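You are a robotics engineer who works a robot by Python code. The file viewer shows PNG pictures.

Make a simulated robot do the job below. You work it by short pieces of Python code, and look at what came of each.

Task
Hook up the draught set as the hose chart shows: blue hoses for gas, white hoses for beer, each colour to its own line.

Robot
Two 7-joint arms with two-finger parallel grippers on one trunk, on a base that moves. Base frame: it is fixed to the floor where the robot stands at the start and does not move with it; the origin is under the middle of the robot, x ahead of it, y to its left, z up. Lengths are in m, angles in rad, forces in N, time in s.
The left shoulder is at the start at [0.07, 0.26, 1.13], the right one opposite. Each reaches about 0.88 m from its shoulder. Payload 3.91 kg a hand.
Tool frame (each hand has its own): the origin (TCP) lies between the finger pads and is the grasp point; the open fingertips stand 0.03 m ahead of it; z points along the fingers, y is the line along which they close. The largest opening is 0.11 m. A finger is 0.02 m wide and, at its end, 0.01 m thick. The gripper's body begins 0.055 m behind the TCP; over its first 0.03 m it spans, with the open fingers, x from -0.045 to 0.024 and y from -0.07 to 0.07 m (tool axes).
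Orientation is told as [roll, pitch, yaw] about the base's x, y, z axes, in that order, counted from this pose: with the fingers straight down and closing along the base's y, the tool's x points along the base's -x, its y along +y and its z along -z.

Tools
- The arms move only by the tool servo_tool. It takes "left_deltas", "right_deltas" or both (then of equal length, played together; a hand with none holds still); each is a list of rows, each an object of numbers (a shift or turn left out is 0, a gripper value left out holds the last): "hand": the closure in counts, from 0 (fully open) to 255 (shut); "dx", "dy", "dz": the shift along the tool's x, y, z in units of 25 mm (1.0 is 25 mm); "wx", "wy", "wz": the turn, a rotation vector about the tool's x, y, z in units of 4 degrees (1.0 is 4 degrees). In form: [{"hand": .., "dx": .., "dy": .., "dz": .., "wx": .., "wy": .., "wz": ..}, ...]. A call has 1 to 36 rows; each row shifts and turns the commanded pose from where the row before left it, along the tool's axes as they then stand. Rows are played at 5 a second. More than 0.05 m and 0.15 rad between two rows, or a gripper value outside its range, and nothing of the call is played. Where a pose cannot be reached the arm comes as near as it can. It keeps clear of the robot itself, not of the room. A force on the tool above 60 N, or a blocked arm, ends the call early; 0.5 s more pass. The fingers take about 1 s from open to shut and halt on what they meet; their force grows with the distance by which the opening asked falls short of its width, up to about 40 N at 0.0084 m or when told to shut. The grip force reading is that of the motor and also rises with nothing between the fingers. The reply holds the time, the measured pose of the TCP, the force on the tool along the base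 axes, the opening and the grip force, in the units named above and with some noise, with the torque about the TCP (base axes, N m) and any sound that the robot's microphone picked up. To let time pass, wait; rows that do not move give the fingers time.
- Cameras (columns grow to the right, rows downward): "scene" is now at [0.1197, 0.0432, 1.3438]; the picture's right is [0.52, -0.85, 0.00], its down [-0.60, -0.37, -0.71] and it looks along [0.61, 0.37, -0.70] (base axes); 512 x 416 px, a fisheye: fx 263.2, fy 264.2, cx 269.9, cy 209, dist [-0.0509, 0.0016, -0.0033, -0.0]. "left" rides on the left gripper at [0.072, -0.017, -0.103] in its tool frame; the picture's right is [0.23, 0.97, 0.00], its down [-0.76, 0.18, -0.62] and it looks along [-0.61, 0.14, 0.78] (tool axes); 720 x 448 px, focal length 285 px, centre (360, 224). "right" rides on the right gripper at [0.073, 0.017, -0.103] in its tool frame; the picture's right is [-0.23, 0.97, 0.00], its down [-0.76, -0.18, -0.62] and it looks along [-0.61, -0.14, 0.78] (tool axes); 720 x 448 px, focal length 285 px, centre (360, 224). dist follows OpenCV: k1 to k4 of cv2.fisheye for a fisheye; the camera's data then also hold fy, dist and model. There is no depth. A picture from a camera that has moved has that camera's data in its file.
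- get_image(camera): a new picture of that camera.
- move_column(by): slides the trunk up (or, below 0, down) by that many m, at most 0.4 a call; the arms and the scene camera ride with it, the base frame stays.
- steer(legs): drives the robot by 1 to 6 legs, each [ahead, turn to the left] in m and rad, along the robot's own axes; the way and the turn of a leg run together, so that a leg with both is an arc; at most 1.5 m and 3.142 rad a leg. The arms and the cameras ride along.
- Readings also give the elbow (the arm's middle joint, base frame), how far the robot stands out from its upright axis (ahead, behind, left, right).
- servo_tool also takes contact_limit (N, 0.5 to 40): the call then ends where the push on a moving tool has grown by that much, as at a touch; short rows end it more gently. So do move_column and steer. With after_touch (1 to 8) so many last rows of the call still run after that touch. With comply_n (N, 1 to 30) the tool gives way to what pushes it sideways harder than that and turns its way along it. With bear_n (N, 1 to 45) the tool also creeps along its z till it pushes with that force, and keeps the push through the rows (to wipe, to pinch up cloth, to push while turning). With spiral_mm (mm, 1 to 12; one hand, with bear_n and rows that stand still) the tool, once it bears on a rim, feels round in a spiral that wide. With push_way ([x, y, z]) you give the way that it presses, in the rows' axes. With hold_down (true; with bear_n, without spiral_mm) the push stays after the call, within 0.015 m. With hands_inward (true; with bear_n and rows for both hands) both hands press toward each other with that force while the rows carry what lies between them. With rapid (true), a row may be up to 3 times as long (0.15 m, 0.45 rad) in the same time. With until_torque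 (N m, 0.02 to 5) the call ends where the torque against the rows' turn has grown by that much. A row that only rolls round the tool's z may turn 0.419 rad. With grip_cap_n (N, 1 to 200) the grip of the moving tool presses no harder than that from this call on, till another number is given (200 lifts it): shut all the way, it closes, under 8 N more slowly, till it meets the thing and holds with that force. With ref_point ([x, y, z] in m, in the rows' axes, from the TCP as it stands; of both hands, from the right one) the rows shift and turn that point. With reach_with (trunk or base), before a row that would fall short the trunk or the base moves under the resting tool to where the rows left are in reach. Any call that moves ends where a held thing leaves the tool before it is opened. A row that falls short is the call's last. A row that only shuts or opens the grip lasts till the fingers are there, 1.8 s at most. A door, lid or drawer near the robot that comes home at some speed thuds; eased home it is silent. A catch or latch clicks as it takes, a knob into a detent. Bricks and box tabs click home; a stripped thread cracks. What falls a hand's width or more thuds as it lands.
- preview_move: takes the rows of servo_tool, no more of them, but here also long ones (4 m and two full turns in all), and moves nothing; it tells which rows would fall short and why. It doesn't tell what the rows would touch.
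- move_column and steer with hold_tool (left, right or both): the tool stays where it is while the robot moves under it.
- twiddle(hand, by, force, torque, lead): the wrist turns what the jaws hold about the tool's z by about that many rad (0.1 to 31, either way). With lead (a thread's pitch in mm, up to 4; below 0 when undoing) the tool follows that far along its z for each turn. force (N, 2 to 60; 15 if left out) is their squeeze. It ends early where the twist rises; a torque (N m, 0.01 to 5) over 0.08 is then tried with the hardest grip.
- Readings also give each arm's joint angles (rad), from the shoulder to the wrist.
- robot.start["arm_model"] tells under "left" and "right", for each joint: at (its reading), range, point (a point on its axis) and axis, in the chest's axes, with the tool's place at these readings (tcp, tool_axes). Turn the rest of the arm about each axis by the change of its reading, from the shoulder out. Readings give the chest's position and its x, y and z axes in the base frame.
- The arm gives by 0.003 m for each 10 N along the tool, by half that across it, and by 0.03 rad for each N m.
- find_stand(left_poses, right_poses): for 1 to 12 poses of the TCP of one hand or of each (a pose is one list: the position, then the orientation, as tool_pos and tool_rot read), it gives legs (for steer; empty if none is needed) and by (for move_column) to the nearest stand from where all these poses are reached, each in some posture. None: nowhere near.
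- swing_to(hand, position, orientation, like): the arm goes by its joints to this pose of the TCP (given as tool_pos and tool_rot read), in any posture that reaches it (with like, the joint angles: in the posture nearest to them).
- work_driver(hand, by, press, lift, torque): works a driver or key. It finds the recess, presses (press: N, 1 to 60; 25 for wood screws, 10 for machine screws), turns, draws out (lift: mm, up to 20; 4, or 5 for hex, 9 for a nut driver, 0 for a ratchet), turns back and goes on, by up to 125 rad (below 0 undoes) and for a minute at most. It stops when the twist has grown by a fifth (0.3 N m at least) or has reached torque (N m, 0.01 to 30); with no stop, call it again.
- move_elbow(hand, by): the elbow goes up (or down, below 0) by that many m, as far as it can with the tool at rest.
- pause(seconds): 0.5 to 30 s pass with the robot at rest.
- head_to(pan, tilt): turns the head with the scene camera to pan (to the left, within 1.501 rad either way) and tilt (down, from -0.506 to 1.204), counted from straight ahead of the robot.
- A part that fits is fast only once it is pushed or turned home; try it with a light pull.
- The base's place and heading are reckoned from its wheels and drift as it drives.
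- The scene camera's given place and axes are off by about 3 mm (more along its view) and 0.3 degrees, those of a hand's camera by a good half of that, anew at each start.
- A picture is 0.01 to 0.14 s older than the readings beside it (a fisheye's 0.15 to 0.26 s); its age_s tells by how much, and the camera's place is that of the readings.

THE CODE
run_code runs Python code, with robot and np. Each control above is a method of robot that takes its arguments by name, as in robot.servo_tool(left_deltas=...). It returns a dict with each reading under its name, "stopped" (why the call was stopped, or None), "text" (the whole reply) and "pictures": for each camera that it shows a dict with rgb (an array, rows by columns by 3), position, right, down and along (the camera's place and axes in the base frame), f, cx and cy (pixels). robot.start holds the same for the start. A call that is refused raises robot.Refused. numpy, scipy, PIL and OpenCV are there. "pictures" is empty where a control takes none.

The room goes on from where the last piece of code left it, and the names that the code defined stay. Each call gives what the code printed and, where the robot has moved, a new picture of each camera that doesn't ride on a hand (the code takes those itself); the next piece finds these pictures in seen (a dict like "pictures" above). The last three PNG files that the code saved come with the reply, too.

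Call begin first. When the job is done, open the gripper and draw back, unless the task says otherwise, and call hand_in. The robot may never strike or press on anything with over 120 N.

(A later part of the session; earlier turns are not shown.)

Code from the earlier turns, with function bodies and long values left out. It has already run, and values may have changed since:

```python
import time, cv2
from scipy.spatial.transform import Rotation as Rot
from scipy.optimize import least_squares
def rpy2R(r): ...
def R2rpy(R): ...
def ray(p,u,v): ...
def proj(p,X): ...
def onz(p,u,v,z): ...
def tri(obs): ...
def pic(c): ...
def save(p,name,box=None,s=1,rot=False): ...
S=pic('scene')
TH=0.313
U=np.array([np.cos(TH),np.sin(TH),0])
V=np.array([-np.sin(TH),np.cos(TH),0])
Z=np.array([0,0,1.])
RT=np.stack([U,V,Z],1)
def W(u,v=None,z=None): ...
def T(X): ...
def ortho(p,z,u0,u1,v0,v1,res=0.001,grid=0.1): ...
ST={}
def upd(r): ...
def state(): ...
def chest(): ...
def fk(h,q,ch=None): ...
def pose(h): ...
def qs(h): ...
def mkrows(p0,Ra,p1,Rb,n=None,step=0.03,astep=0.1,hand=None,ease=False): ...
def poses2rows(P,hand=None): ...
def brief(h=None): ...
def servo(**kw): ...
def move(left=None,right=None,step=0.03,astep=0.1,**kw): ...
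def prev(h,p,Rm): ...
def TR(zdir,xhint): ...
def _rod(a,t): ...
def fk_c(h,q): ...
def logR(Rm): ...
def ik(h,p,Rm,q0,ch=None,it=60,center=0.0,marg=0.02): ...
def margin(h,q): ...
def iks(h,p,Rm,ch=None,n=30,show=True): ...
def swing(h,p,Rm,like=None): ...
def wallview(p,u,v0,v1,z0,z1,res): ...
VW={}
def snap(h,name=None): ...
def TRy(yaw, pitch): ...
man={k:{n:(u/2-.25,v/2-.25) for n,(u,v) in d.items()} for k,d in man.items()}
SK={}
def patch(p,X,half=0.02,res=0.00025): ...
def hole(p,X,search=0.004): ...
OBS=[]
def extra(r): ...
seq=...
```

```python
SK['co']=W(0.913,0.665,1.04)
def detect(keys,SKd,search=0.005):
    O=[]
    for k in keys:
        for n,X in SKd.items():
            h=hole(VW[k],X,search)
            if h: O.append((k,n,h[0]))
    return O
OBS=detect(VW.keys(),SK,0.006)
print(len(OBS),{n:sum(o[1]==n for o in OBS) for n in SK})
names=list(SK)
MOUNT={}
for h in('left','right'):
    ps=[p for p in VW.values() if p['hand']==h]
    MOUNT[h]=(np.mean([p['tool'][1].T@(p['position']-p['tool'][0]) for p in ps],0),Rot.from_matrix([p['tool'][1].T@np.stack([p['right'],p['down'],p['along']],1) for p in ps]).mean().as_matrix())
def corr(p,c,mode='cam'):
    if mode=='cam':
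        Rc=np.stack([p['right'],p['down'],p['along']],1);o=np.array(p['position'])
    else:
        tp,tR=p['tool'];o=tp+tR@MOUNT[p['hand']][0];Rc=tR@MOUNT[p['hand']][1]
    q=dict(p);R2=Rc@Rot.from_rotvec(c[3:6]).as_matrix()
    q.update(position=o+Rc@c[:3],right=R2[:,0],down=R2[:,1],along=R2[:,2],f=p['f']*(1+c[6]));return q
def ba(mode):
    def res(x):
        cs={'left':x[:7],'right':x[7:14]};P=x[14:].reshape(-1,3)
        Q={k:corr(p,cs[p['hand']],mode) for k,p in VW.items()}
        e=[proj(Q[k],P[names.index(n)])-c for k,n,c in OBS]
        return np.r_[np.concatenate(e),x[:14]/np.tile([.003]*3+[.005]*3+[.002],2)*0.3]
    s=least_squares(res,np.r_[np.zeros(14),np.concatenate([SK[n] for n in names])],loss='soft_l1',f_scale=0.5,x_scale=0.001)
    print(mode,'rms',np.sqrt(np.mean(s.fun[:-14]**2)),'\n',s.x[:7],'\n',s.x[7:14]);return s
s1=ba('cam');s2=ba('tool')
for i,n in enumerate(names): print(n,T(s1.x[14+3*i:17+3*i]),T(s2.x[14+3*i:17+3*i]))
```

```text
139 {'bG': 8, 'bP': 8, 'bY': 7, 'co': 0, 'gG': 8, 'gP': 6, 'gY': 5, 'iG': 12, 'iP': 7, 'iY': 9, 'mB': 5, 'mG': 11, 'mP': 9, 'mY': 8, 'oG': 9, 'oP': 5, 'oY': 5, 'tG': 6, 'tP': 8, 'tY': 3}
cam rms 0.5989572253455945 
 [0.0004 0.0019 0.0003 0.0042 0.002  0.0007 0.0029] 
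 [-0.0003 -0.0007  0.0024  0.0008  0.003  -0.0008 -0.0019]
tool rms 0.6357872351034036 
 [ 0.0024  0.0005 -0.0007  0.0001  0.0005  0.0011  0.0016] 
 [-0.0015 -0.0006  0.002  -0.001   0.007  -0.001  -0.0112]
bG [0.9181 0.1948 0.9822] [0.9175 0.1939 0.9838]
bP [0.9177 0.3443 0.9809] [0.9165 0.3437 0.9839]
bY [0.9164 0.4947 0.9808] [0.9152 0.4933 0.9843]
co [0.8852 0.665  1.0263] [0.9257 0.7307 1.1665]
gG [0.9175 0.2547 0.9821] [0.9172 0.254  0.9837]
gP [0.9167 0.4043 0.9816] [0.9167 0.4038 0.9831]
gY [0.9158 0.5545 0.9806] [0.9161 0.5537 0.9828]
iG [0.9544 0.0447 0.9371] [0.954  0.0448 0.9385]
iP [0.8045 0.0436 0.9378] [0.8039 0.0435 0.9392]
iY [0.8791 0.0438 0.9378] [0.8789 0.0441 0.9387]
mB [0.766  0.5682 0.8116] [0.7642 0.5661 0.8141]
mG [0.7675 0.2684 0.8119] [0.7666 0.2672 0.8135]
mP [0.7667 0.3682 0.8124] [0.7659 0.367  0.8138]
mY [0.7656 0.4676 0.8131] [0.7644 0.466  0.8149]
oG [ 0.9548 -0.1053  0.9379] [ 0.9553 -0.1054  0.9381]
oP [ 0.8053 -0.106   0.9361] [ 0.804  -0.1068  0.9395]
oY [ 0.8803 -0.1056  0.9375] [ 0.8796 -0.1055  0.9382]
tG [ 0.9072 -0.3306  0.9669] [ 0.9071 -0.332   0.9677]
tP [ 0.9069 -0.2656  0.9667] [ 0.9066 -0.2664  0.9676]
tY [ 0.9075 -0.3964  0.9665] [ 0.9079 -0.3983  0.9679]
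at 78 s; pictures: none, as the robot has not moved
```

```python
print('green handle top',tri([(VW['R1'],1177/2,243/2),(VW['R2'],411,163)]))
print(T(tri([(VW['R1'],1177/2,243/2),(VW['R2'],411,163)])[0]),T(tri([(VW['R1'],1010/2,280/2),(VW['R2'],349,190)])[0]))
move(left=(W(0.58,0.42,1.1),TRy(-0.6,0.6)),right=(W(0.62,-0.05,1.1),TRy(0.3,0.7)))
Rl=TR([0.1,-1,0.55],[0,0,1])
iks('left',W(0.55,0.2,1.3),Rl)
iks('left',W(0.55,0.2,1.2),TR([0.1,-1,0.0],[0,0,1]))
```

```text
green handle top (array([ 0.8966, -0.0577,  0.9866]), [array([ 0. , -0.6]), array([0.2, 0.5])])
[ 0.8353 -0.331   0.9866] [ 0.8341 -0.2663  0.9863]
[ 0.62  0.66 -0.31  1.74 -0.52  0.78 -1.95] marg 0.77 elbow [0.27 0.48 1.1 ]
[ 1.04  0.94 -1.3   1.74  0.5   0.78 -1.54] marg 0.77 elbow [0.29 0.55 1.22]
[ 0.74  0.83 -0.71  1.76 -0.04  0.81 -1.76] marg 0.75 elbow [0.27 0.53 1.15]
[ 0.92  0.96 -0.93  1.72 -0.47  0.74 -2.04] marg 0.79 elbow [0.27 0.55 1.2 ]
[ 1.17  1.02 -1.38  1.74 -0.1   0.76 -1.89] marg 0.78 elbow [0.28 0.57 1.25]
at 80 s; pictures: scene
```

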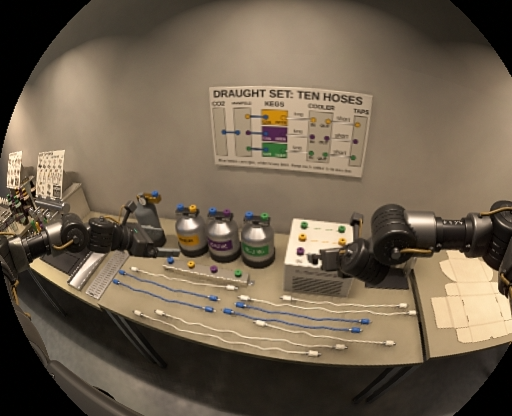

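```python
move(left=(W(0.56,0.25,1.17),TRy(-1.45,-0.3)),right=(W(0.66,-0.02,1.2),TRy(0.0,0.3)))
upd(robot.pause(seconds=0.5));brief()
p=snap('left')
def toolview(p,h,y=0,res=0.0004,zr=(-0.3,0.06),xr=(-0.12,0.14)):
    tp,tR=pose(h)
    xs=np.arange(xr[1],xr[0],-res);zs=np.arange(zr[1],zr[0],-res);xx,zz=np.meshgrid(xs,zs,indexing='ij')
    q=proj(p,tp+xx[...,None]*tR[:,0]+zz[...,None]*tR[:,2]+y*tR[:,1]).astype(np.float32)
    im=cv2.remap(p['rgb'],q[...,0],q[...,1],cv2.INTER_CUBIC)
    im=(255*(im/255.)**0.6).astype(np.uint8)
    for x in np.arange(-0.1,0.14,0.02):
        for z in np.arange(-0.28,0.06,0.02):
            cv2.drawMarker(im,(int((zr[1]-z)/res),int((xr[1]-x)/res)),(255,0,0) if abs(x)>1e-6 and abs(z)>1e-6 else (0,255,0),0,5,1)
    return im
save(toolview(p,'right'),'a.png');save(p,'b.png',s=2)
```

```text
!!  right off by 0.0036 0.008
left T [0.56   0.2516 1.1704] z [ 0.12 -0.95  0.3 ] x [-0.04  0.3   0.95] F [-0.4 -0.3  0. ] M [-0.03 -0.   -0.01] op 0.11 gf 0.0 q [ 1.01  0.97 -1.49  1.51  0.55  1.   -1.62]
right T [ 0.6583 -0.0179  1.2021] z [ 0.95  0.01 -0.3 ] x [0.3  0.   0.95] F [-0.2 -0.2  0.8] M [-0.01  0.03  0.03] op 0.1099 gf 0.1 q [ 1.8  -0.01 -1.9   1.67 -1.42 -1.06  0.21]
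at 85 s; pictures: scene, a.png, b.png
```

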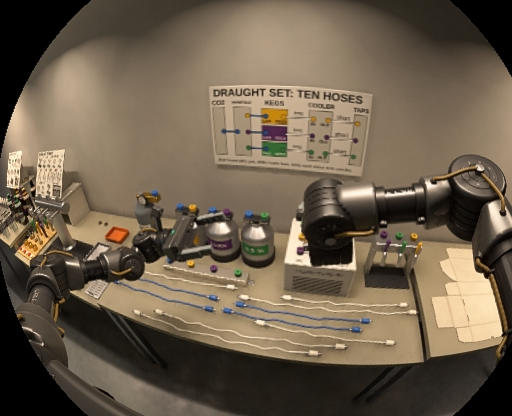

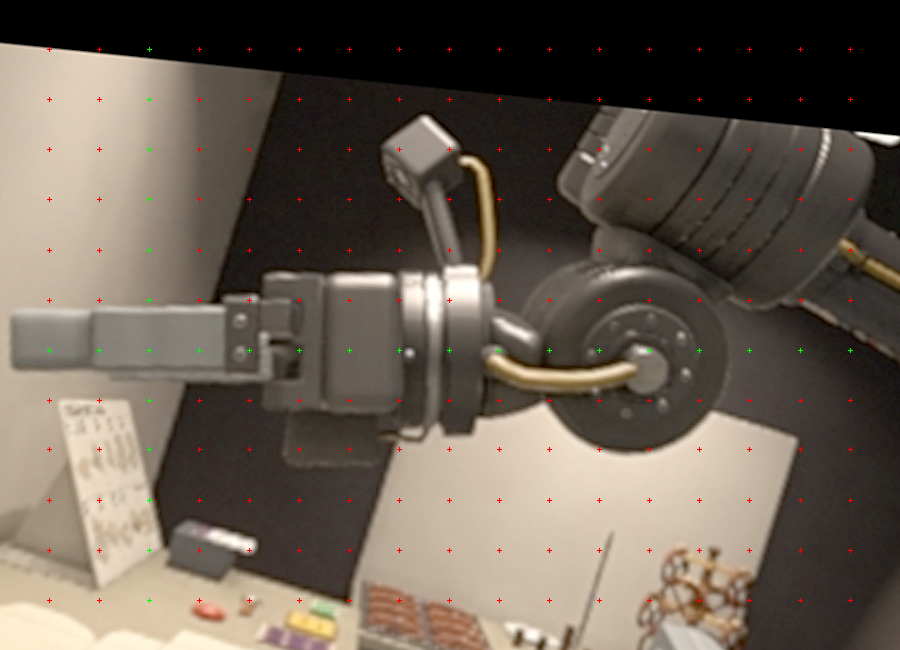

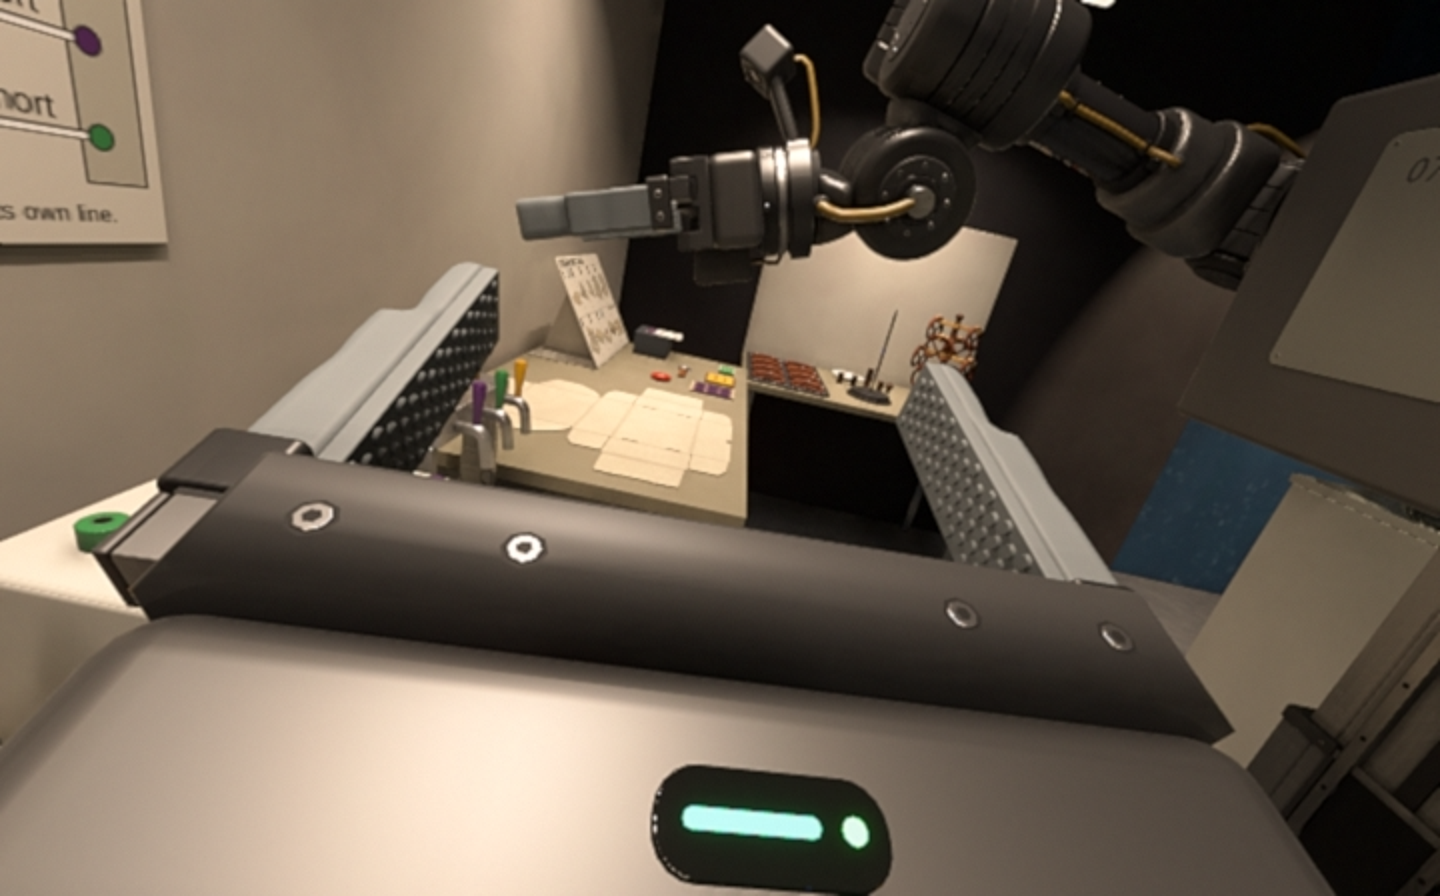

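```python
move(left=(W(0.55,0.36,1.1),TRy(-0.6,0.7)),right=(W(0.58,-0.25,1.1),TRy(0.3,0.8)))
move(left=(W(0.5,0.42,0.98),TRy(-1.0,1.2)))
brief()
p=snap('left');save(p,'a.png',s=1.5)
upd(robot.head_to(pan=0,tilt=1.2));p2=pic('scene');save(p2,'b.png',s=2)
```

```text
left T [0.5012 0.4201 0.9776] z [ 0.19 -0.31 -0.93] x [ 0.5  -0.78  0.37] F [-1.4 -1.1  0.4] M [-0.01  0.03 -0.02] op 0.11 gf 0.0 q [ 1.51  1.17 -1.87  1.74 -0.88  0.08 -2.  ]
right T [ 0.5811 -0.2502  1.1016] z [ 0.67  0.2  -0.72] x [0.69 0.21 0.7 ] F [ 0.6  0.6 -0.1] M [ 0.02 -0.02 -0.02] op 0.1099 gf 0.0 q [ 1.77  0.84 -1.98  2.1  -0.75 -0.61 -0.82]
at 92 s; pictures: scene, a.png, b.png
```

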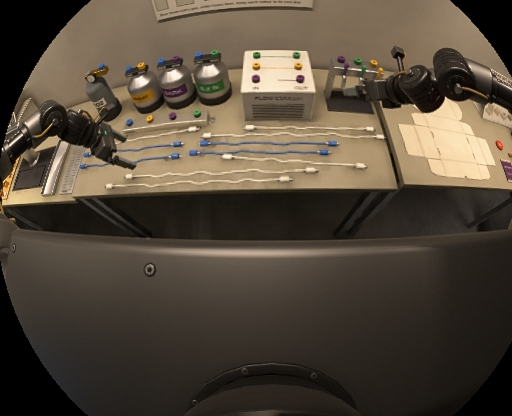

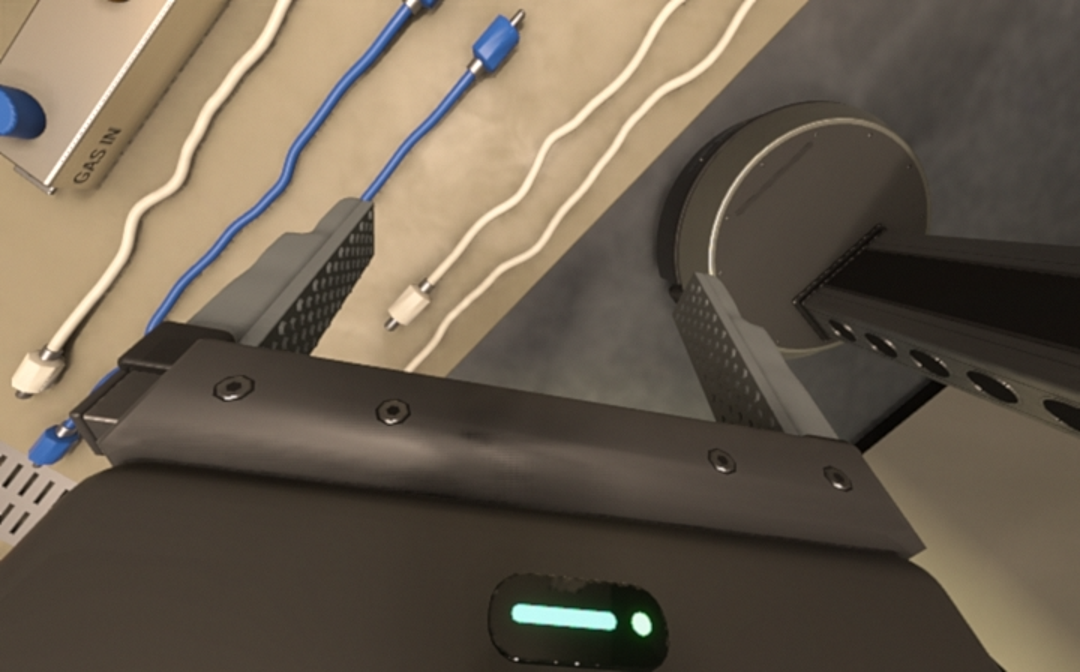

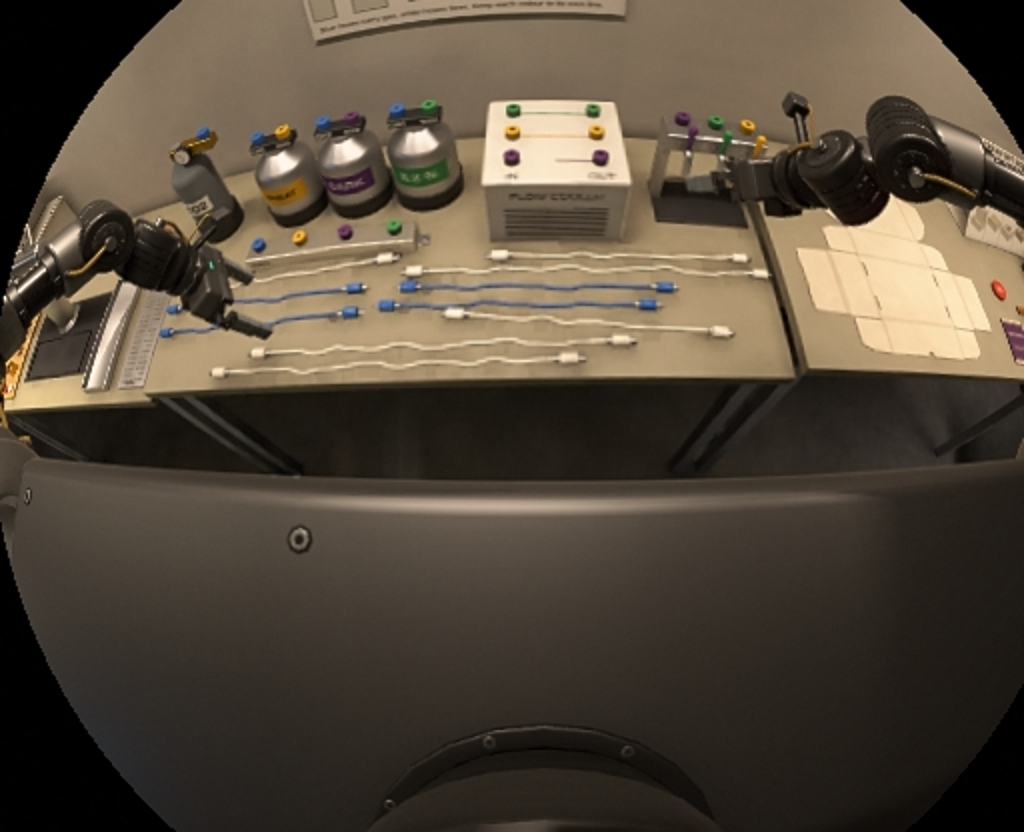

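```python
LAY=dict(co=(0.912,0.665,1.04),gY=(0.9165,0.5543,0.982),bY=(0.9165,0.4943,0.982),gP=(0.917,0.4043,0.982),bP=(0.917,0.3443,0.982),gG=(0.9175,0.2543,0.982),bG=(0.9175,0.1943,0.982),
 mB=(0.7652,0.5673,0.813),mY=(0.7657,0.4673,0.813),mP=(0.7662,0.3673,0.813),mG=(0.7667,0.2673,0.813),
 iG=(0.9543,0.0445,0.938),iY=(0.8793,0.0442,0.938),iP=(0.8043,0.0439,0.938),oG=(0.9548,-0.1055,0.938),oY=(0.8798,-0.1058,0.938),oP=(0.8048,-0.1061,0.938),
 tP=(0.907,-0.266,0.967),tG=(0.9073,-0.331,0.967),tY=(0.9076,-0.396,0.967))
SK={n:W(v) for n,v in LAY.items()}
A=np.radians(45);ZP=0.026;ZT=0.764
def pickR(az,a=A):
    n=np.array([np.cos(az),np.sin(az),0]);return TR(np.cos(a)*n-np.sin(a)*Z,np.sin(a)*n+np.cos(a)*Z)
def insR(az,a=A):
    d=np.array([np.cos(az),np.sin(az),0]);return TR(-np.cos(a)*Z+np.sin(a)*d,-np.sin(a)*Z-np.cos(a)*d)
def tcpfor(c,Rm): return np.array(c)-Rm[:,2]*ZP
def stand(u,v,z,yaw=0): return W(u,v,z),Rot.from_euler('z',TH+yaw).as_matrix()
def interp(p0,Ra,p1,Rb,step=0.04,astep=0.15):
    rv=logR(Ra.T@Rb);n=int(max(1,np.ceil(np.linalg.norm(p1-p0)/step),np.ceil(np.linalg.norm(rv)/astep)))
    return [(p0+(p1-p0)*s,Ra@Rot.from_rotvec(rv*s).as_matrix()) for s in np.linspace(0,1,n+1)[1:]]
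def track(h,wps,ch,q0,verbose=True):
    q,ok=ik(h,*wps[0],q0,ch,center=1.0,it=60);out=[]
    if verbose: print('  ',ok,q.round(2),margin(h,q).min().round(2),T(fk(h,q,ch)[2][3]).round(2))
    worst=margin(h,q).min() if ok else -1
    for a,b in zip(wps[:-1],wps[1:]):
        m=9
        for p,Rm in interp(*a,*b):
            q,ok=ik(h,p,Rm,q,ch,center=0.5,it=10)
            m=min(m,margin(h,q).min() if ok else -1)
        worst=min(worst,m)
        if verbose: print('  ',ok,q.round(2),round(m,2),T(fk(h,q,ch)[2][3]).round(2))
    return worst
QN=np.array([1.4,0.8,-1.8,1.7,-0.6,-0.5,0.5])
def wp(c,Rm): return tcpfor(W(c),Rm),Rm
for st in [(0.2,-0.1,1.33),(0.28,-0.1,1.33),(0.28,-0.1,1.2),(0.28,-0.1,1.42)]:
    ch=stand(*st);print(st)
    track('left',[wp((0.59,0.14,0.775),pickR(np.pi/2)),wp((0.59,0.14,0.9),pickR(np.pi/2)),wp((0.62,0.1,1.05),insR(-np.pi/2)),wp((0.805,-0.106,0.96),insR(-1.0)),wp((0.955,-0.106,0.96),insR(-1.0))],ch,QN);print()
    track('right',[wp((0.555,-0.318,0.775),pickR(-np.pi/2)),wp((0.555,-0.318,0.9),pickR(-np.pi/2)),wp((0.62,-0.3,1.05),insR(np.pi/2)),wp((0.907,-0.266,0.99),insR(0.9)),wp((0.907,-0.396,0.99),insR(0.9))],ch,QN)
```

```text
(0.2, -0.1, 1.33)
   True [ 1.19 -0.19 -2.53  1.31 -1.43 -0.09  1.72] 0.04 [0.6  0.07 1.17]
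   True [ 1.56 -0.22 -2.53  1.79 -1.36  0.1   1.96] 0.02 [0.64 0.06 1.3 ]
   True [ 1.41  1.11 -1.62  2.15 -0.77  0.24  1.06] 0.11 [0.46 0.48 1.3 ]
   True [ 1.12  0.41 -1.42  1.59 -0.69 -0.38  1.36] 0.4 [0.6  0.28 1.18]
   True [ 1.26  0.09 -1.43  0.67 -0.7   0.11  1.04] 0.49 [0.63 0.16 1.22]

   True [ 1.17 -0.25 -2.54  1.38 -1.44 -0.06  1.84] 0.02 [ 0.59 -0.25  1.17]
   True [ 1.54 -0.28 -2.5   1.86 -1.37  0.12  2.09] 0.02 [ 0.63 -0.24  1.29]
   True [ 1.41  1.1  -1.63  2.15 -0.77  0.24  1.06] 0.13 [ 0.46 -0.68  1.3 ]
   True [ 1.24  0.61 -1.41  1.3  -0.71 -0.01  1.22] 0.45 [ 0.58 -0.55  1.23]
   True [ 1.24  0.77 -1.39  1.17 -0.76  0.22  1.04] 0.71 [ 0.55 -0.6   1.24]
(0.28, -0.1, 1.33)
   False [ 1.15 -0.21 -2.55  1.57 -1.45 -0.13  2.01] 0.02 [0.67 0.07 1.16]
   True [ 1.5  -0.27 -2.51  2.03 -1.36  0.06  2.27] 0.02 [0.71 0.04 1.28]
   True [ 1.4   1.23 -1.69  2.41 -0.71  0.1   1.11] 0.02 [0.5  0.51 1.3 ]
   True [ 1.06  0.48 -1.43  1.88 -0.7  -0.58  1.47] 0.14 [0.66 0.31 1.16]
   True [ 1.15  0.31 -1.36  1.25 -0.71 -0.21  1.21] 0.71 [0.69 0.25 1.19]

   False [ 1.15 -0.26 -2.55  1.64 -1.41 -0.1   2.11] 0.02 [ 0.67 -0.25  1.16]
   True [ 1.46 -0.35 -2.47  2.07 -1.38  0.09  2.4 ] -1 [ 0.69 -0.21  1.27]
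   True [ 1.49  1.23 -1.81  2.41 -0.67  0.1   1.11] -1 [ 0.51 -0.71  1.31]
   True [ 1.17  0.77 -1.4   1.68 -0.69 -0.19  1.35] 0.18 [ 0.62 -0.6   1.22]
   True [ 1.13  0.97 -1.33  1.57 -0.71  0.06  1.16] 0.76 [ 0.57 -0.66  1.24]
(0.28, -0.1, 1.2)
   True [ 1.52 -0.27 -2.5   2.05 -1.36  0.07  2.28] 0.06 [0.71 0.04 1.16]
   True [ 1.88 -0.26 -2.33  2.35 -1.27  0.28  2.36] 0.1 [0.7  0.04 1.29]
   False [ 2.32  1.19 -2.27  2.49 -0.58  0.37  1.44] -1 [0.48 0.5  1.3 ]
   True [ 1.51  0.48 -1.6   2.06 -0.83 -0.46  1.96] 0.03 [0.7  0.31 1.18]
   True [ 1.47  0.36 -1.51  1.44 -0.8  -0.12  1.56] 0.59 [0.71 0.26 1.17]

   True [ 1.47 -0.35 -2.47  2.09 -1.38  0.1   2.4 ] 0.05 [ 0.69 -0.21  1.14]
   True [ 1.85 -0.34 -2.24  2.4  -1.27  0.33  2.51] 0.05 [ 0.69 -0.21  1.28]
   False [ 2.33  1.19 -2.28  2.49 -0.58  0.36  1.44] -1 [ 0.48 -0.7   1.3 ]
   True [ 1.54  0.81 -1.54  1.82 -0.81 -0.09  1.64] 0.08 [ 0.63 -0.61  1.19]
   True [ 1.51  1.03 -1.48  1.71 -0.84  0.14  1.39] 0.62 [ 0.57 -0.67  1.19]
(0.28, -0.1, 1.42)
   True [ 0.88 -0.19 -2.5   1.07 -1.45 -0.29  1.69] 0.02 [0.62 0.07 1.17]
   True [ 1.24 -0.23 -2.55  1.71 -1.44 -0.08  2.1 ] -1 [0.69 0.06 1.28]
   True [ 1.03  1.17 -1.57  2.24 -0.65  0.02  0.85] 0.06 [0.5  0.5  1.33]
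   True [ 0.79  0.44 -1.32  1.68 -0.55 -0.55  1.1 ] 0.31 [0.61 0.3  1.18]
   True [ 0.98  0.22 -1.26  1.01 -0.63 -0.17  0.93] 0.62 [0.67 0.21 1.22]

   False [ 0.86 -0.25 -2.55  1.13 -1.45 -0.25  1.81] 0.02 [ 0.61 -0.25  1.16]
   False [ 1.21 -0.3  -2.55  1.75 -1.45 -0.05  2.22] -1 [ 0.67 -0.23  1.27]
   True [ 1.03  1.17 -1.58  2.24 -0.65  0.02  0.85] 0.06 [ 0.5  -0.7   1.33]
   True [ 0.94  0.69 -1.28  1.5  -0.6  -0.19  1.1 ] 0.35 [ 0.61 -0.58  1.24]
   True [ 0.92  0.88 -1.23  1.39 -0.64  0.07  0.96] 0.83 [ 0.57 -0.63  1.27]
at 92 s; pictures: none, as the robot has not moved
```

```python
for st in [(0.05,-0.1,1.33),(0.05,-0.1,1.15),(0.22,-0.1,1.2)]:
  for c in [(0.59,0.14,0.775),(0.59,0.35,0.775)]:
    for a in (45,55):
        print(st,c,a);iks('left',*wp(c,pickR(np.pi/2,np.radians(a))),stand(*st),n=16)
```

```text
(0.05, -0.1, 1.33) (0.59, 0.14, 0.775) 45
[ 0.67 -0.11 -1.17  0.55  1.1  -1.69 -1.82] marg 0.29 elbow [0.36 0.09 1.04]
[ 0.68  0.03 -0.8   0.79 -0.76 -1.81 -0.24] marg 0.2 elbow [0.38 0.15 1.05]
[ 0.64  0.06 -0.87  0.89 -0.44 -1.83 -0.52] marg 0.18 elbow [0.36 0.16 1.04]
(0.05, -0.1, 1.33) (0.59, 0.14, 0.775) 55
[ 0.56  0.13 -0.8   1.1  -0.1  -1.8  -0.88] marg 0.2 elbow [0.34 0.19 1.02]
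[ 1.09 -0.08 -1.93  0.55 -1.44 -0.45  0.82] marg 0.03 elbow [0.45 0.1  1.15]
(0.05, -0.1, 1.33) (0.59, 0.35, 0.775) 45
[ 0.61  0.42 -0.73  0.99 -0.76 -1.62 -0.42] marg 0.39 elbow [0.34 0.3  1.05]
[ 0.54  0.39 -0.92  1.04  0.59 -1.64 -1.56] marg 0.37 elbow [0.32 0.28 1.03]
[ 0.96  0.33 -1.49  0.66 -1.34 -0.99  0.43] marg 0.12 elbow [0.42 0.25 1.12]
[ 1.13 -0.35  2.12  1.1   0.16  0.43  2.2 ] marg 0.05 elbow [0.44 0.05 1.16]
[ 0.93 -0.38  1.53  1.01  0.68  0.31  2.64] marg 0.02 elbow [0.41 0.05 1.11]
(0.05, -0.1, 1.33) (0.59, 0.35, 0.775) 55
[ 0.51  0.43 -0.48  1.11 -0.66 -1.59 -0.68] marg 0.42 elbow [0.31 0.3  1.04]
[ 0.45  0.39 -0.64  1.15  0.44 -1.61 -1.6 ] marg 0.4 elbow [0.3  0.29 1.02]
[ 0.45  0.42 -0.57  1.18  0.04 -1.62 -1.27] marg 0.39 elbow [0.3  0.3  1.02]
[ 1.11  0.41 -1.85  0.87 -1.28 -0.57  0.61] marg 0.19 elbow [0.44 0.28 1.16]
[ 1.12 -0.34  1.92  1.14  0.5   0.23  2.32] marg 0.06 elbow [0.44 0.06 1.16]
(0.05, -0.1, 1.15) (0.59, 0.14, 0.775) 45
(0.05, -0.1, 1.15) (0.59, 0.14, 0.775) 55
[ 1.71 -0.06 -2.46  1.42 -1.32  0.19  1.4 ] marg 0.11 elbow [0.5  0.12 1.18]
(0.05, -0.1, 1.15) (0.59, 0.35, 0.775) 45
[ 1.67  0.29 -2.54  1.46 -1.37 -0.11  1.18] marg 0.02 elbow [0.49 0.25 1.16]
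[ 1.69 -0.38  2.55  1.62 -0.13  0.3   1.78] marg 0.02 elbow [0.48 0.04 1.17]
(0.05, -0.1, 1.15) (0.59, 0.35, 0.775) 55
[ 1.71  0.44 -2.43  1.51 -1.31 -0.13  1.07] marg 0.14 elbow [0.47 0.3  1.18]
(0.22, -0.1, 1.2) (0.59, 0.14, 0.775) 45
(0.22, -0.1, 1.2) (0.59, 0.14, 0.775) 55
[ 1.61 -0.09 -2.45  2.   -1.29 -0.04  2.03] marg 0.11 elbow [0.67 0.11 1.19]
(0.22, -0.1, 1.2) (0.59, 0.35, 0.775) 45
(0.22, -0.1, 1.2) (0.59, 0.35, 0.775) 55
[ 1.62  0.52 -2.55  2.08 -1.33 -0.42  1.62] marg 0.02 elbow [0.63 0.33 1.19]
at 92 s; pictures: none, as the robot has not moved
```

```python
QD=np.array([0.5,0.4,-0.6,1.1,0,-1.6,-1.1])
for st in [(0.1,-0.15,1.42),(0.2,-0.15,1.42),(0.28,-0.15,1.42)]:
    ch=stand(*st);print(st)
    track('left',[wp((0.59,0.14,0.775),pickR(np.pi/2)),wp((0.62,0.14,0.85),pickR(np.pi/2)),wp((0.7,0.1,1.02),insR(-1.2)),wp((0.805,-0.106,0.96),insR(-1.0)),wp((0.955,-0.106,0.96),insR(-0.6))],ch,QD);print()
    track('right',[wp((0.555,-0.318,0.775),pickR(-np.pi/2)),wp((0.6,-0.318,0.85),pickR(-np.pi/2)),wp((0.7,-0.3,1.04),insR(1.2)),wp((0.907,-0.266,0.99),insR(0.7)),wp((0.907,-0.396,0.99),insR(0.7))],ch,QD)
```

```text
(0.1, -0.15, 1.42)
   True [ 0.53  0.12 -1.06  0.79  0.06 -1.6  -0.82] 0.41 [0.37 0.13 1.1 ]
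   True [ 0.56  0.2  -0.99  1.06  0.02 -1.82 -0.88] 0.19 [0.39 0.16 1.11]
   False [ 0.72 -0.31  0.96  1.47  0.02 -1.97 -1.86] -1 [0.43 0.02 1.16]
   False [ 1.27 -0.38  1.96  0.71  0.92 -0.61 -2.98] -1 [ 0.51 -0.    1.3 ]
   False [ 1.02 -0.29  0.73  0.27  0.14 -0.6  -1.13] -1 [0.5  0.02 1.25]

   True [ 0.53 -0.11 -1.13  0.66 -0.03 -1.67 -0.61] 0.29 [ 0.37 -0.34  1.11]
   True [ 0.6  -0.04 -1.04  0.89 -0.09 -1.88 -0.67] 0.13 [ 0.39 -0.37  1.12]
   True [ 0.59 -0.35  0.45  1.55  0.69 -1.98 -2.08] 0.03 [ 0.39 -0.29  1.14]
   True [ 1.18 -0.2   1.4   0.29  0.51 -0.63 -1.99] -1 [ 0.52 -0.36  1.28]
   True [ 1.1  -0.04  1.11  0.38  0.28 -0.95 -1.71] 0.21 [ 0.51 -0.42  1.26]
(0.2, -0.15, 1.42)
   True [ 0.35  0.29 -1.14  1.22  0.06 -1.8  -0.68] 0.21 [0.41 0.19 1.08]
   False [ 0.4   0.38 -1.14  1.45  0.22 -1.93 -0.88] -1 [0.42 0.22 1.09]
   False [ 0.54 -0.38  1.07  1.88 -0.11 -1.97 -1.93] -1 [ 0.47 -0.01  1.12]
   False [ 0.55 -0.38  0.17  1.38  1.45 -1.89 -2.67] -1 [ 0.48 -0.03  1.14]
   True [ 0.68 -0.3   0.27  0.86 -0.16 -0.88 -0.6 ] -1 [0.52 0.   1.16]

   True [ 0.35  0.06 -1.25  1.1   0.08 -1.89 -0.56] 0.11 [ 0.41 -0.4   1.07]
   False [ 0.43  0.14 -1.25  1.29  0.22 -1.96 -0.75] -1 [ 0.44 -0.43  1.08]
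   False [ 0.26 -0.38  0.25  1.95  0.75 -1.99 -2.05] -1 [ 0.39 -0.28  1.09]
   False [ 0.71 -0.38  0.27  1.29  1.1  -1.65 -2.16] -1 [ 0.52 -0.28  1.17]
   True [ 0.68 -0.12  0.8   1.12 -0.91 -1.28 -0.47] 0.03 [ 0.52 -0.39  1.14]
(0.28, -0.15, 1.42)
   True [ 0.23  0.38 -1.22  1.43  0.04 -1.88 -0.53] 0.12 [0.44 0.22 1.07]
   False [ 0.26  0.51 -1.19  1.68  0.17 -1.95 -0.7 ] -1 [0.45 0.27 1.09]
   False [ 0.37 -0.38  1.1   2.13 -0.1  -1.96 -2.1 ] -1 [ 0.49 -0.01  1.09]
   False [ 0.31 -0.38 -0.02  1.67  1.45 -1.82 -2.35] -1 [ 0.49 -0.03  1.1 ]
   False [ 0.58 -0.38  0.02  1.43  1.11 -1.65 -2.17] -1 [ 0.57 -0.03  1.14]

   False [ 0.24  0.13 -1.31  1.29 -0.   -1.97 -0.37] 0.04 [ 0.45 -0.43  1.05]
   False [ 0.33  0.27 -1.37  1.53  0.28 -1.97 -0.65] -1 [ 0.48 -0.48  1.07]
   False [ 0.   -0.38  0.12  2.22  0.78 -1.99 -2.03] -1 [ 0.38 -0.27  1.07]
   False [ 0.59 -0.38  0.29  1.49  1.45 -1.71 -2.43] -1 [ 0.57 -0.28  1.14]
   True [ 0.69 -0.38  0.8   1.5   1.02 -1.62 -2.34] -1 [ 0.6  -0.29  1.16]
at 92 s; pictures: none, as the robot has not moved
```

```python
def bestq(h,p,Rm,ch,q0,n=14):
    # walk along the self motion and keep the largest margin
    q,ok=ik(h,p,Rm,q0,ch,center=0.5,it=40,marg=0.0)
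    if not ok: return -1,q
    best=(margin(h,q).min(),q)
    for sg in(1,-1):
        qq=q.copy();nprev=None
        for i in range(n):
            pp,RR,pts,axs=fk_c(h,qq);J=np.vstack([np.cross(axs,pp-pts).T,0.25*axs.T]);nv=np.linalg.svd(J)[2][-1]
            nv=nv*sg*np.sign(nv[0]+1e-9) if nprev is None else nv*np.sign(nv@nprev)
            nprev=nv;qq,ok=ik(h,p,Rm,qq+0.08*nv,ch,it=6,marg=0.0)
            m=margin(h,qq).min()
            if not ok or m<best[0]-0.03:break
            if m>best[0]:best=(m,qq.copy())
    return best
QH=np.array([1.6,0.2,-2.3,1.6,-1.25,0.0,1.3])
for a in(45,52,60):
  for az in (90,65):
    for hz in(1.1,1.2,1.3):
        print(a,az,hz,' | '.join(' '.join(f"{bestq('left',*wp((du,dv,0.775),pickR(np.radians(az),np.radians(a))),stand(0,0,hz),QH)[0]:5.2f}" for du in(0.35,0.45,0.55,0.65)) for dv in(0.15,0.3,0.45)))
```

```text
45 90 1.1  0.02  0.03 -1.00 -1.00 |  0.11  0.06  0.03 -1.00 | -1.00  0.00  0.04  0.06
45 90 1.2  0.00  0.00 -1.00 -1.00 |  0.04  0.05  0.03 -1.00 | -1.00  0.05  0.09 -1.00
45 90 1.3 -1.00 -1.00 -1.00 -1.00 |  0.01  0.05  0.06 -1.00 |  0.04  0.10  0.18 -1.00
45 65 1.1 -1.00  0.03  0.06  0.03 | -1.00  0.04  0.07  0.10 | -1.00 -1.00  0.09  0.17
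45 65 1.2 -1.00  0.00  0.05  0.28 | -1.00  0.00  0.06  0.15 | -1.00  0.00  0.14  0.27
45 65 1.3 -1.00  0.00  0.05  0.23 | -1.00  0.01  0.13  0.59 | -1.00  0.13  0.29  0.80
52 90 1.1  0.10  0.11  0.05 -1.00 |  0.14  0.12  0.10  0.03 |  0.00  0.05  0.09  0.10
52 90 1.2  0.07  0.10  0.02 -1.00 |  0.08  0.11  0.11 -1.00 |  0.02  0.10  0.14  0.17
52 90 1.3  0.06  0.07  0.24 -1.00 |  0.08  0.13  0.15 -1.00 |  0.09  0.19  0.24 -1.00
52 65 1.1  0.02  0.10  0.13  0.09 | -1.00  0.09  0.13  0.15 | -1.00  0.05  0.14  0.22
52 65 1.2  0.00  0.10  0.13  0.08 | -1.00  0.06  0.15  0.22 | -1.00  0.10  0.22  0.33
52 65 1.3  0.01  0.09  0.13  0.30 | -1.00  0.10  0.20  0.53 |  0.06  0.24  0.36  0.69
60 90 1.1  0.19  0.22  0.16 -1.00 |  0.12  0.17  0.15  0.11 |  0.05  0.11  0.14  0.15
60 90 1.2  0.17  0.18  0.13 -1.00 |  0.13  0.16  0.18  0.13 |  0.11  0.17  0.22  0.23
60 90 1.3  0.14  0.17  0.10 -1.00 |  0.13  0.19  0.22 -1.00 |  0.19  0.26  0.31 -1.00
60 65 1.1  0.12  0.22  0.20  0.17 | -1.00  0.17  0.18  0.21 | -1.00  0.11  0.19  0.27
60 65 1.2  0.09  0.17  0.20  0.17 |  0.04  0.15  0.21  0.26 |  0.05  0.19  0.30  0.35
60 65 1.3  0.09  0.17  0.21 -1.00 |  0.07  0.19  0.28  0.37 |  0.23  0.36  0.44  0.51
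at 92 s; pictures: none, as the robot has not moved
```

```python
A=np.radians(53)
def pickR(az,a=None):
    a=A if a is None else a
    n=np.array([np.cos(az),np.sin(az),0]);return TR(np.cos(a)*n-np.sin(a)*Z,-np.sin(a)*n-np.cos(a)*Z)
def insR(az,a=None):
    a=A if a is None else a
    d=np.array([np.cos(az),np.sin(az),0]);return TR(-np.cos(a)*Z+np.sin(a)*d,np.sin(a)*Z+np.cos(a)*d)
def boxpts(x,y,z,s=0.01):
    g=[np.linspace(a,b,max(2,int(np.ceil((b-a)/s))+1)) for a,b in(x,y,z)]
    return np.stack(np.meshgrid(*g,indexing='ij'),-1).reshape(-1,3)
def gpts(h,op=0.036):
    cy=-0.017 if h=='left' else 0.017
    P={'fing':np.vstack([boxpts((-.01,.01),(s*op/2,s*(op/2+.01))[::s],(0,.03),0.005) for s in(1,-1)]+[boxpts((-.012,.012),(s*op/2,s*(op/2+.018))[::s],(-.055,0),0.006) for s in(1,-1)]),
       'body':np.vstack([boxpts((-.025,.025),(-.07,.07),(-.1,-.052)),boxpts((-.045,-.025),(-.05,.05),(-.092,-.055)),boxpts((-.035,.035),(-.035,.035),(-.135,-.1))]),
       'cam':boxpts((.06,.096),(cy-.018,cy+.02),(-.126,-.091))}
    return P
def sdbox(P,u,v,z):
    lo=np.array([u[0],v[0],z[0]]);hi=np.array([u[1],v[1],z[1]]);d=np.maximum(lo-P,P-hi)
    return np.linalg.norm(np.maximum(d,0),axis=1)+np.minimum(d.max(1),0)
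def sdcyl(P,u,v,r,z):
    d=np.stack([np.hypot(P[:,0]-u,P[:,1]-v)-r,np.maximum(z[0]-P[:,2],P[:,2]-z[1])],1)
    return np.linalg.norm(np.maximum(d,0),axis=1)+np.minimum(d.max(1),0)
DONE=set()
OFF=np.zeros(3)
def scene_sd(P,skip=()):
    o={'table':sdbox(P,(.465,1.08),(-1.5,2),(0.72,ZT)),'wall':1.07-P[:,0],'cooler':sdbox(P,(.748,1.005),(-.148,.088),(.7,.92)),
       'mani':sdbox(P,(.744,.788),(.235,.6),(.7,.795)),'tapbar':sdbox(P,(.875,.94),(-.432,-.23),(.7,.948)),
       'co2':np.minimum(sdcyl(P,.912,.725,.052,(.7,.98)),sdbox(P,(.87,.94),(.645,.76),(.97,1.022))),'gauge':sdbox(P,(.87,.94),(.69,.76),(.97,1.05))}
    for k,v in zip('YPG',(.5243,.3743,.2243)):
        o['keg'+k]=np.minimum(sdcyl(P,.917,v,.07,(.7,.915)),sdbox(P,(.895,.939),(v-.05,v+.05),(.9,.963)))
    for k in 'PGY': o['handle'+k]=np.minimum(sdcyl(P,.835,LAY['t'+k][1],.009,(.85,.988)),sdbox(P,(.815,.88),(LAY['t'+k][1]-.008,LAY['t'+k][1]+.008),(.86,.94)))
    for n,(u,v,z) in LAY.items():
        if n in skip: continue
        o[n]=sdcyl(P,u,v,.014,(z-.02,z+(0.03 if n in DONE else 0)))
        if n in DONE: o[n+'hose']=sdcyl(P,u,v,.006,(z,z+.07))
    return o
def clear(h,p,Rm,q=None,ch=None,skip=(),op=0.036,k=4):
    res=[]
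    for part,P in gpts(h,op).items():
        for n,d in scene_sd((P@Rm.T+p)@RT-OFF,skip).items(): res.append((d.min(),part,n))
    if q is not None:
        pts=fk(h,q,ch)[2]
        for part,P,r in(('w6',pts[5:6],.05),('w5',pts[4:5],.058),('fore',np.linspace(pts[3],pts[4],8),.045),('elb',pts[3:4],.065),('up',np.linspace(pts[1],pts[3],8),.06)):
            for n,d in scene_sd(P@RT-OFF,skip).items(): res.append((d.min()-r,part,n))
    res.sort();return [(round(float(a),3),b,c) for a,b,c in res[:k]]
def seat(n,az,up=0.0,a=None): return wp(np.array(LAY[n])+OFF+[0,0,0.015+up],insR(az,a))
QB=np.array([1.6,0.2,-2.3,1.6,-1.25,0.0,-1.8]);QI=np.array([1.4,0.6,-1.6,1.5,-0.6,-0.3,-1.4])
ch=stand(0.2,-0.12,1.25)
for h,n,azs in(('left','oP',(0,-45,-90)),('left','oG',(0,-45,-70)),('right','tP',(0,20,45,70,90)),('right','tG',(0,20,45,70)),('right','tY',(0,20,45,70))):
    for az in azs:
        p,Rm=seat(n,np.radians(az));m,q=bestq(h,p,Rm,ch,QI);print(n,az,round(m,2),q.round(2),clear(h,p,Rm,q,ch,skip=(n,),k=3))
for h,c,az in(('left',(0.59,0.14,0.775),90),('right',(0.555,-0.318,0.775),-90)):
    p,Rm=wp(c,pickR(np.radians(az)));m,q=bestq(h,p,Rm,ch,QB);print(round(m,2),q.round(2),T(fk(h,q,ch)[2][3]),clear(h,p,Rm,q,ch))
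```

```text
oP 0 0.22 [ 1.76 -0.17 -2.21  1.76 -1.24 -0.8   0.46] [(0.023, 'fing', 'cooler'), (0.058, 'body', 'cooler'), (0.058, 'fing', 'oY')]
oP -45 0.68 [ 1.    0.48 -1.15  1.84 -0.76 -0.67 -1.66] [(0.023, 'fing', 'cooler'), (0.042, 'fing', 'oY'), (0.046, 'body', 'cooler')]
oP -90 0.85 [ 1.4   0.45 -1.68  1.37 -0.6   0.43 -2.09] [(0.023, 'fing', 'cooler'), (0.033, 'fing', 'oY'), (0.046, 'body', 'cooler')]
oG 0 0.5 [ 1.16  0.1  -1.25  1.21 -0.62 -1.12 -1.33] [(0.023, 'fing', 'cooler'), (0.028, 'body', 'oY'), (0.039, 'fing', 'oY')]
oG -45 0.71 [ 1.35  0.31 -1.58  1.19 -0.48 -0.16 -1.66] [(0.023, 'fing', 'cooler'), (0.027, 'fing', 'oY'), (0.037, 'body', 'oY')]
oG -70 0.61 [ 1.45  0.2  -1.85  0.81 -0.38  0.54 -1.85] [(0.023, 'fing', 'cooler'), (0.03, 'fing', 'oY'), (0.044, 'body', 'iG')]
tP 0 0.58 [ 1.64  0.37 -1.94  1.67 -0.88 -0.85 -0.43] [(0.013, 'body', 'handleP'), (0.017, 'body', 'handleG'), (0.024, 'fing', 'tG')]
tP 20 0.82 [ 1.35  0.61 -1.52  1.7  -0.63 -0.69 -1.26] [(0.007, 'body', 'handleG'), (0.017, 'body', 'handleP'), (0.019, 'fing', 'handleP')]
tP 45 0.96 [ 1.4   0.68 -1.61  1.55 -0.49 -0.13 -1.63] [(0.007, 'body', 'handleG'), (0.013, 'fing', 'handleP'), (0.022, 'fing', 'tG')]
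tP 70 0.87 [ 1.47  0.59 -1.69  1.2  -0.55  0.47 -1.98] [(0.007, 'body', 'handleG'), (0.023, 'fing', 'handleP'), (0.024, 'fing', 'tapbar')]
tP 90 0.65 [ 1.53  0.35 -1.91  0.69 -0.67  1.04 -2.34] [(0.021, 'body', 'handleG'), (0.024, 'fing', 'tapbar'), (0.029, 'body', 'handleY')]
tG 0 0.68 [ 1.6   0.56 -1.89  1.73 -0.77 -0.84 -0.65] [(0.012, 'body', 'handleG'), (0.017, 'body', 'handleP'), (0.017, 'body', 'handleY')]
tG 20 0.81 [ 1.22  0.74 -1.33  1.71 -0.65 -0.61 -1.42] [(0.007, 'body', 'handleY'), (0.017, 'body', 'handleG'), (0.019, 'fing', 'handleG')]
tG 45 0.95 [ 1.4   0.79 -1.61  1.52 -0.48 -0.01 -1.7 ] [(0.007, 'body', 'handleY'), (0.014, 'fing', 'handleG'), (0.022, 'fing', 'tY')]
tG 70 0.86 [ 1.47  0.67 -1.69  1.13 -0.6   0.58 -2.08] [(0.007, 'body', 'handleY'), (0.023, 'fing', 'handleG'), (0.024, 'fing', 'tapbar')]
tY 0 0.77 [ 1.47  0.75 -1.69  1.74 -0.69 -0.81 -0.93] [(0.012, 'body', 'handleY'), (0.017, 'body', 'handleG'), (0.024, 'fing', 'tG')]
tY 20 0.83 [ 1.17  0.86 -1.26  1.68 -0.64 -0.5  -1.52] [(0.017, 'body', 'handleY'), (0.019, 'fing', 'handleY'), (0.024, 'fing', 'tapbar')]
tY 45 0.95 [ 1.38  0.89 -1.56  1.45 -0.51  0.11 -1.79] [(0.014, 'fing', 'handleY'), (0.024, 'fing', 'tapbar'), (0.027, 'body', 'handleY')]
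tY 70 0.81 [ 1.48  0.72 -1.72  1.01 -0.65  0.73 -2.19] [(0.023, 'fing', 'handleY'), (0.024, 'fing', 'tapbar'), (0.043, 'fing', 'tG')]
0.1 [ 1.46 -0.03 -2.45  1.78 -1.36 -0.12 -1.27] [0.6423 0.1098 1.1832] [(0.002, 'fing', 'table'), (0.047, 'cam', 'table'), (0.058, 'body', 'table'), (0.088, 'body', 'cooler')]
0.11 [ 1.45 -0.22 -2.46  1.79 -1.33 -0.02 -1.11] [ 0.6296 -0.2797  1.1827] [(0.002, 'fing', 'table'), (0.047, 'cam', 'table'), (0.058, 'body', 'table'), (0.134, 'w6', 'table')]
at 92 s; pictures: none, as the robot has not moved
```

```python
def corr(p,c,mode='avg'):
    Rc=np.stack([p['right'],p['down'],p['along']],1);o=np.array(p['position'])
    w={'cam':0,'tool':1,'avg':0.5}.get(mode,mode)
    if w:
        tp,tR=p['tool'];o2=tp+tR@MOUNT[p['hand']][0];R2=tR@MOUNT[p['hand']][1]
        o=o*(1-w)+o2*w;Rc=Rc@Rot.from_rotvec(w*logR(Rc.T@R2)).as_matrix()
    q=dict(p);R2=Rc@Rot.from_rotvec(c[3:6]).as_matrix()
    q.update(position=o+Rc@c[:3],right=R2[:,0],down=R2[:,1],along=R2[:,2],f=p['f']*(1+c[6]));return q
names=[n for n in SK if n!='co']
s3=ba('avg')
for i,n in enumerate(names): print(n,(T(s3.x[14+3*i:17+3*i])-LAY[n])*1000)
move(left=(W(0.5,0.33,1.15),insR(-0.5)),right=(W(0.5,-0.3,1.15),insR(0.5)))
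brief()
```

```text
avg rms 0.43346655158817454 
 [ 0.0011  0.0016 -0.0006  0.0035  0.0019  0.0014  0.0049] 
 [-0.0008 -0.0006  0.0023 -0.      0.0048 -0.001  -0.0062]
gY [-0.6868 -0.4892 -0.2775]
bY [-0.7678 -0.4866  0.4444]
gP [-0.2553 -0.2516  0.1524]
bP [ 0.034  -0.4088  0.3289]
gG [-0.163  -0.1262  0.7051]
bG [ 0.1978 -0.0547  0.8648]
mB [-0.253  -0.2314 -0.0039]
mY [-0.5265 -0.4962  0.7105]
mP [ 0.1663  0.2507 -0.0975]
mG [ 0.4182  0.4239 -0.4825]
iG [-0.1193  0.2527 -0.3705]
iY [-0.262  -0.1146 -0.0925]
iP [-0.1614 -0.3067  0.297 ]
oG [ 0.3473  0.2022 -0.3415]
oY [ 0.2791  0.2664 -0.3977]
oP [-0.0564 -0.3321 -0.3295]
tP [-0.3018  0.1106  0.1395]
tG [-0.2355 -0.0533  0.4224]
tY [ 0.2327 -1.3752 -0.0827]
left T [0.4997 0.3296 1.151 ] z [ 0.7  -0.38 -0.6 ] x [ 0.53 -0.29  0.8 ] F [ 0.3 -0.6 -0.6] M [0.03 0.01 0.01] op 0.11 gf 0.2 q [ 1.61  1.38 -1.68  2.33 -0.64 -0.39 -1.32]
right T [ 0.4996 -0.3005  1.149 ] z [ 0.7   0.39 -0.6 ] x [0.53 0.29 0.8 ] F [-0.3  1.1  0.6] M [-0.01  0.01 -0.05] op 0.1099 gf 0.0 q [ 1.81  1.27 -1.96  2.36 -0.55 -0.48 -1.26]
at 94 s; pictures: scene
```

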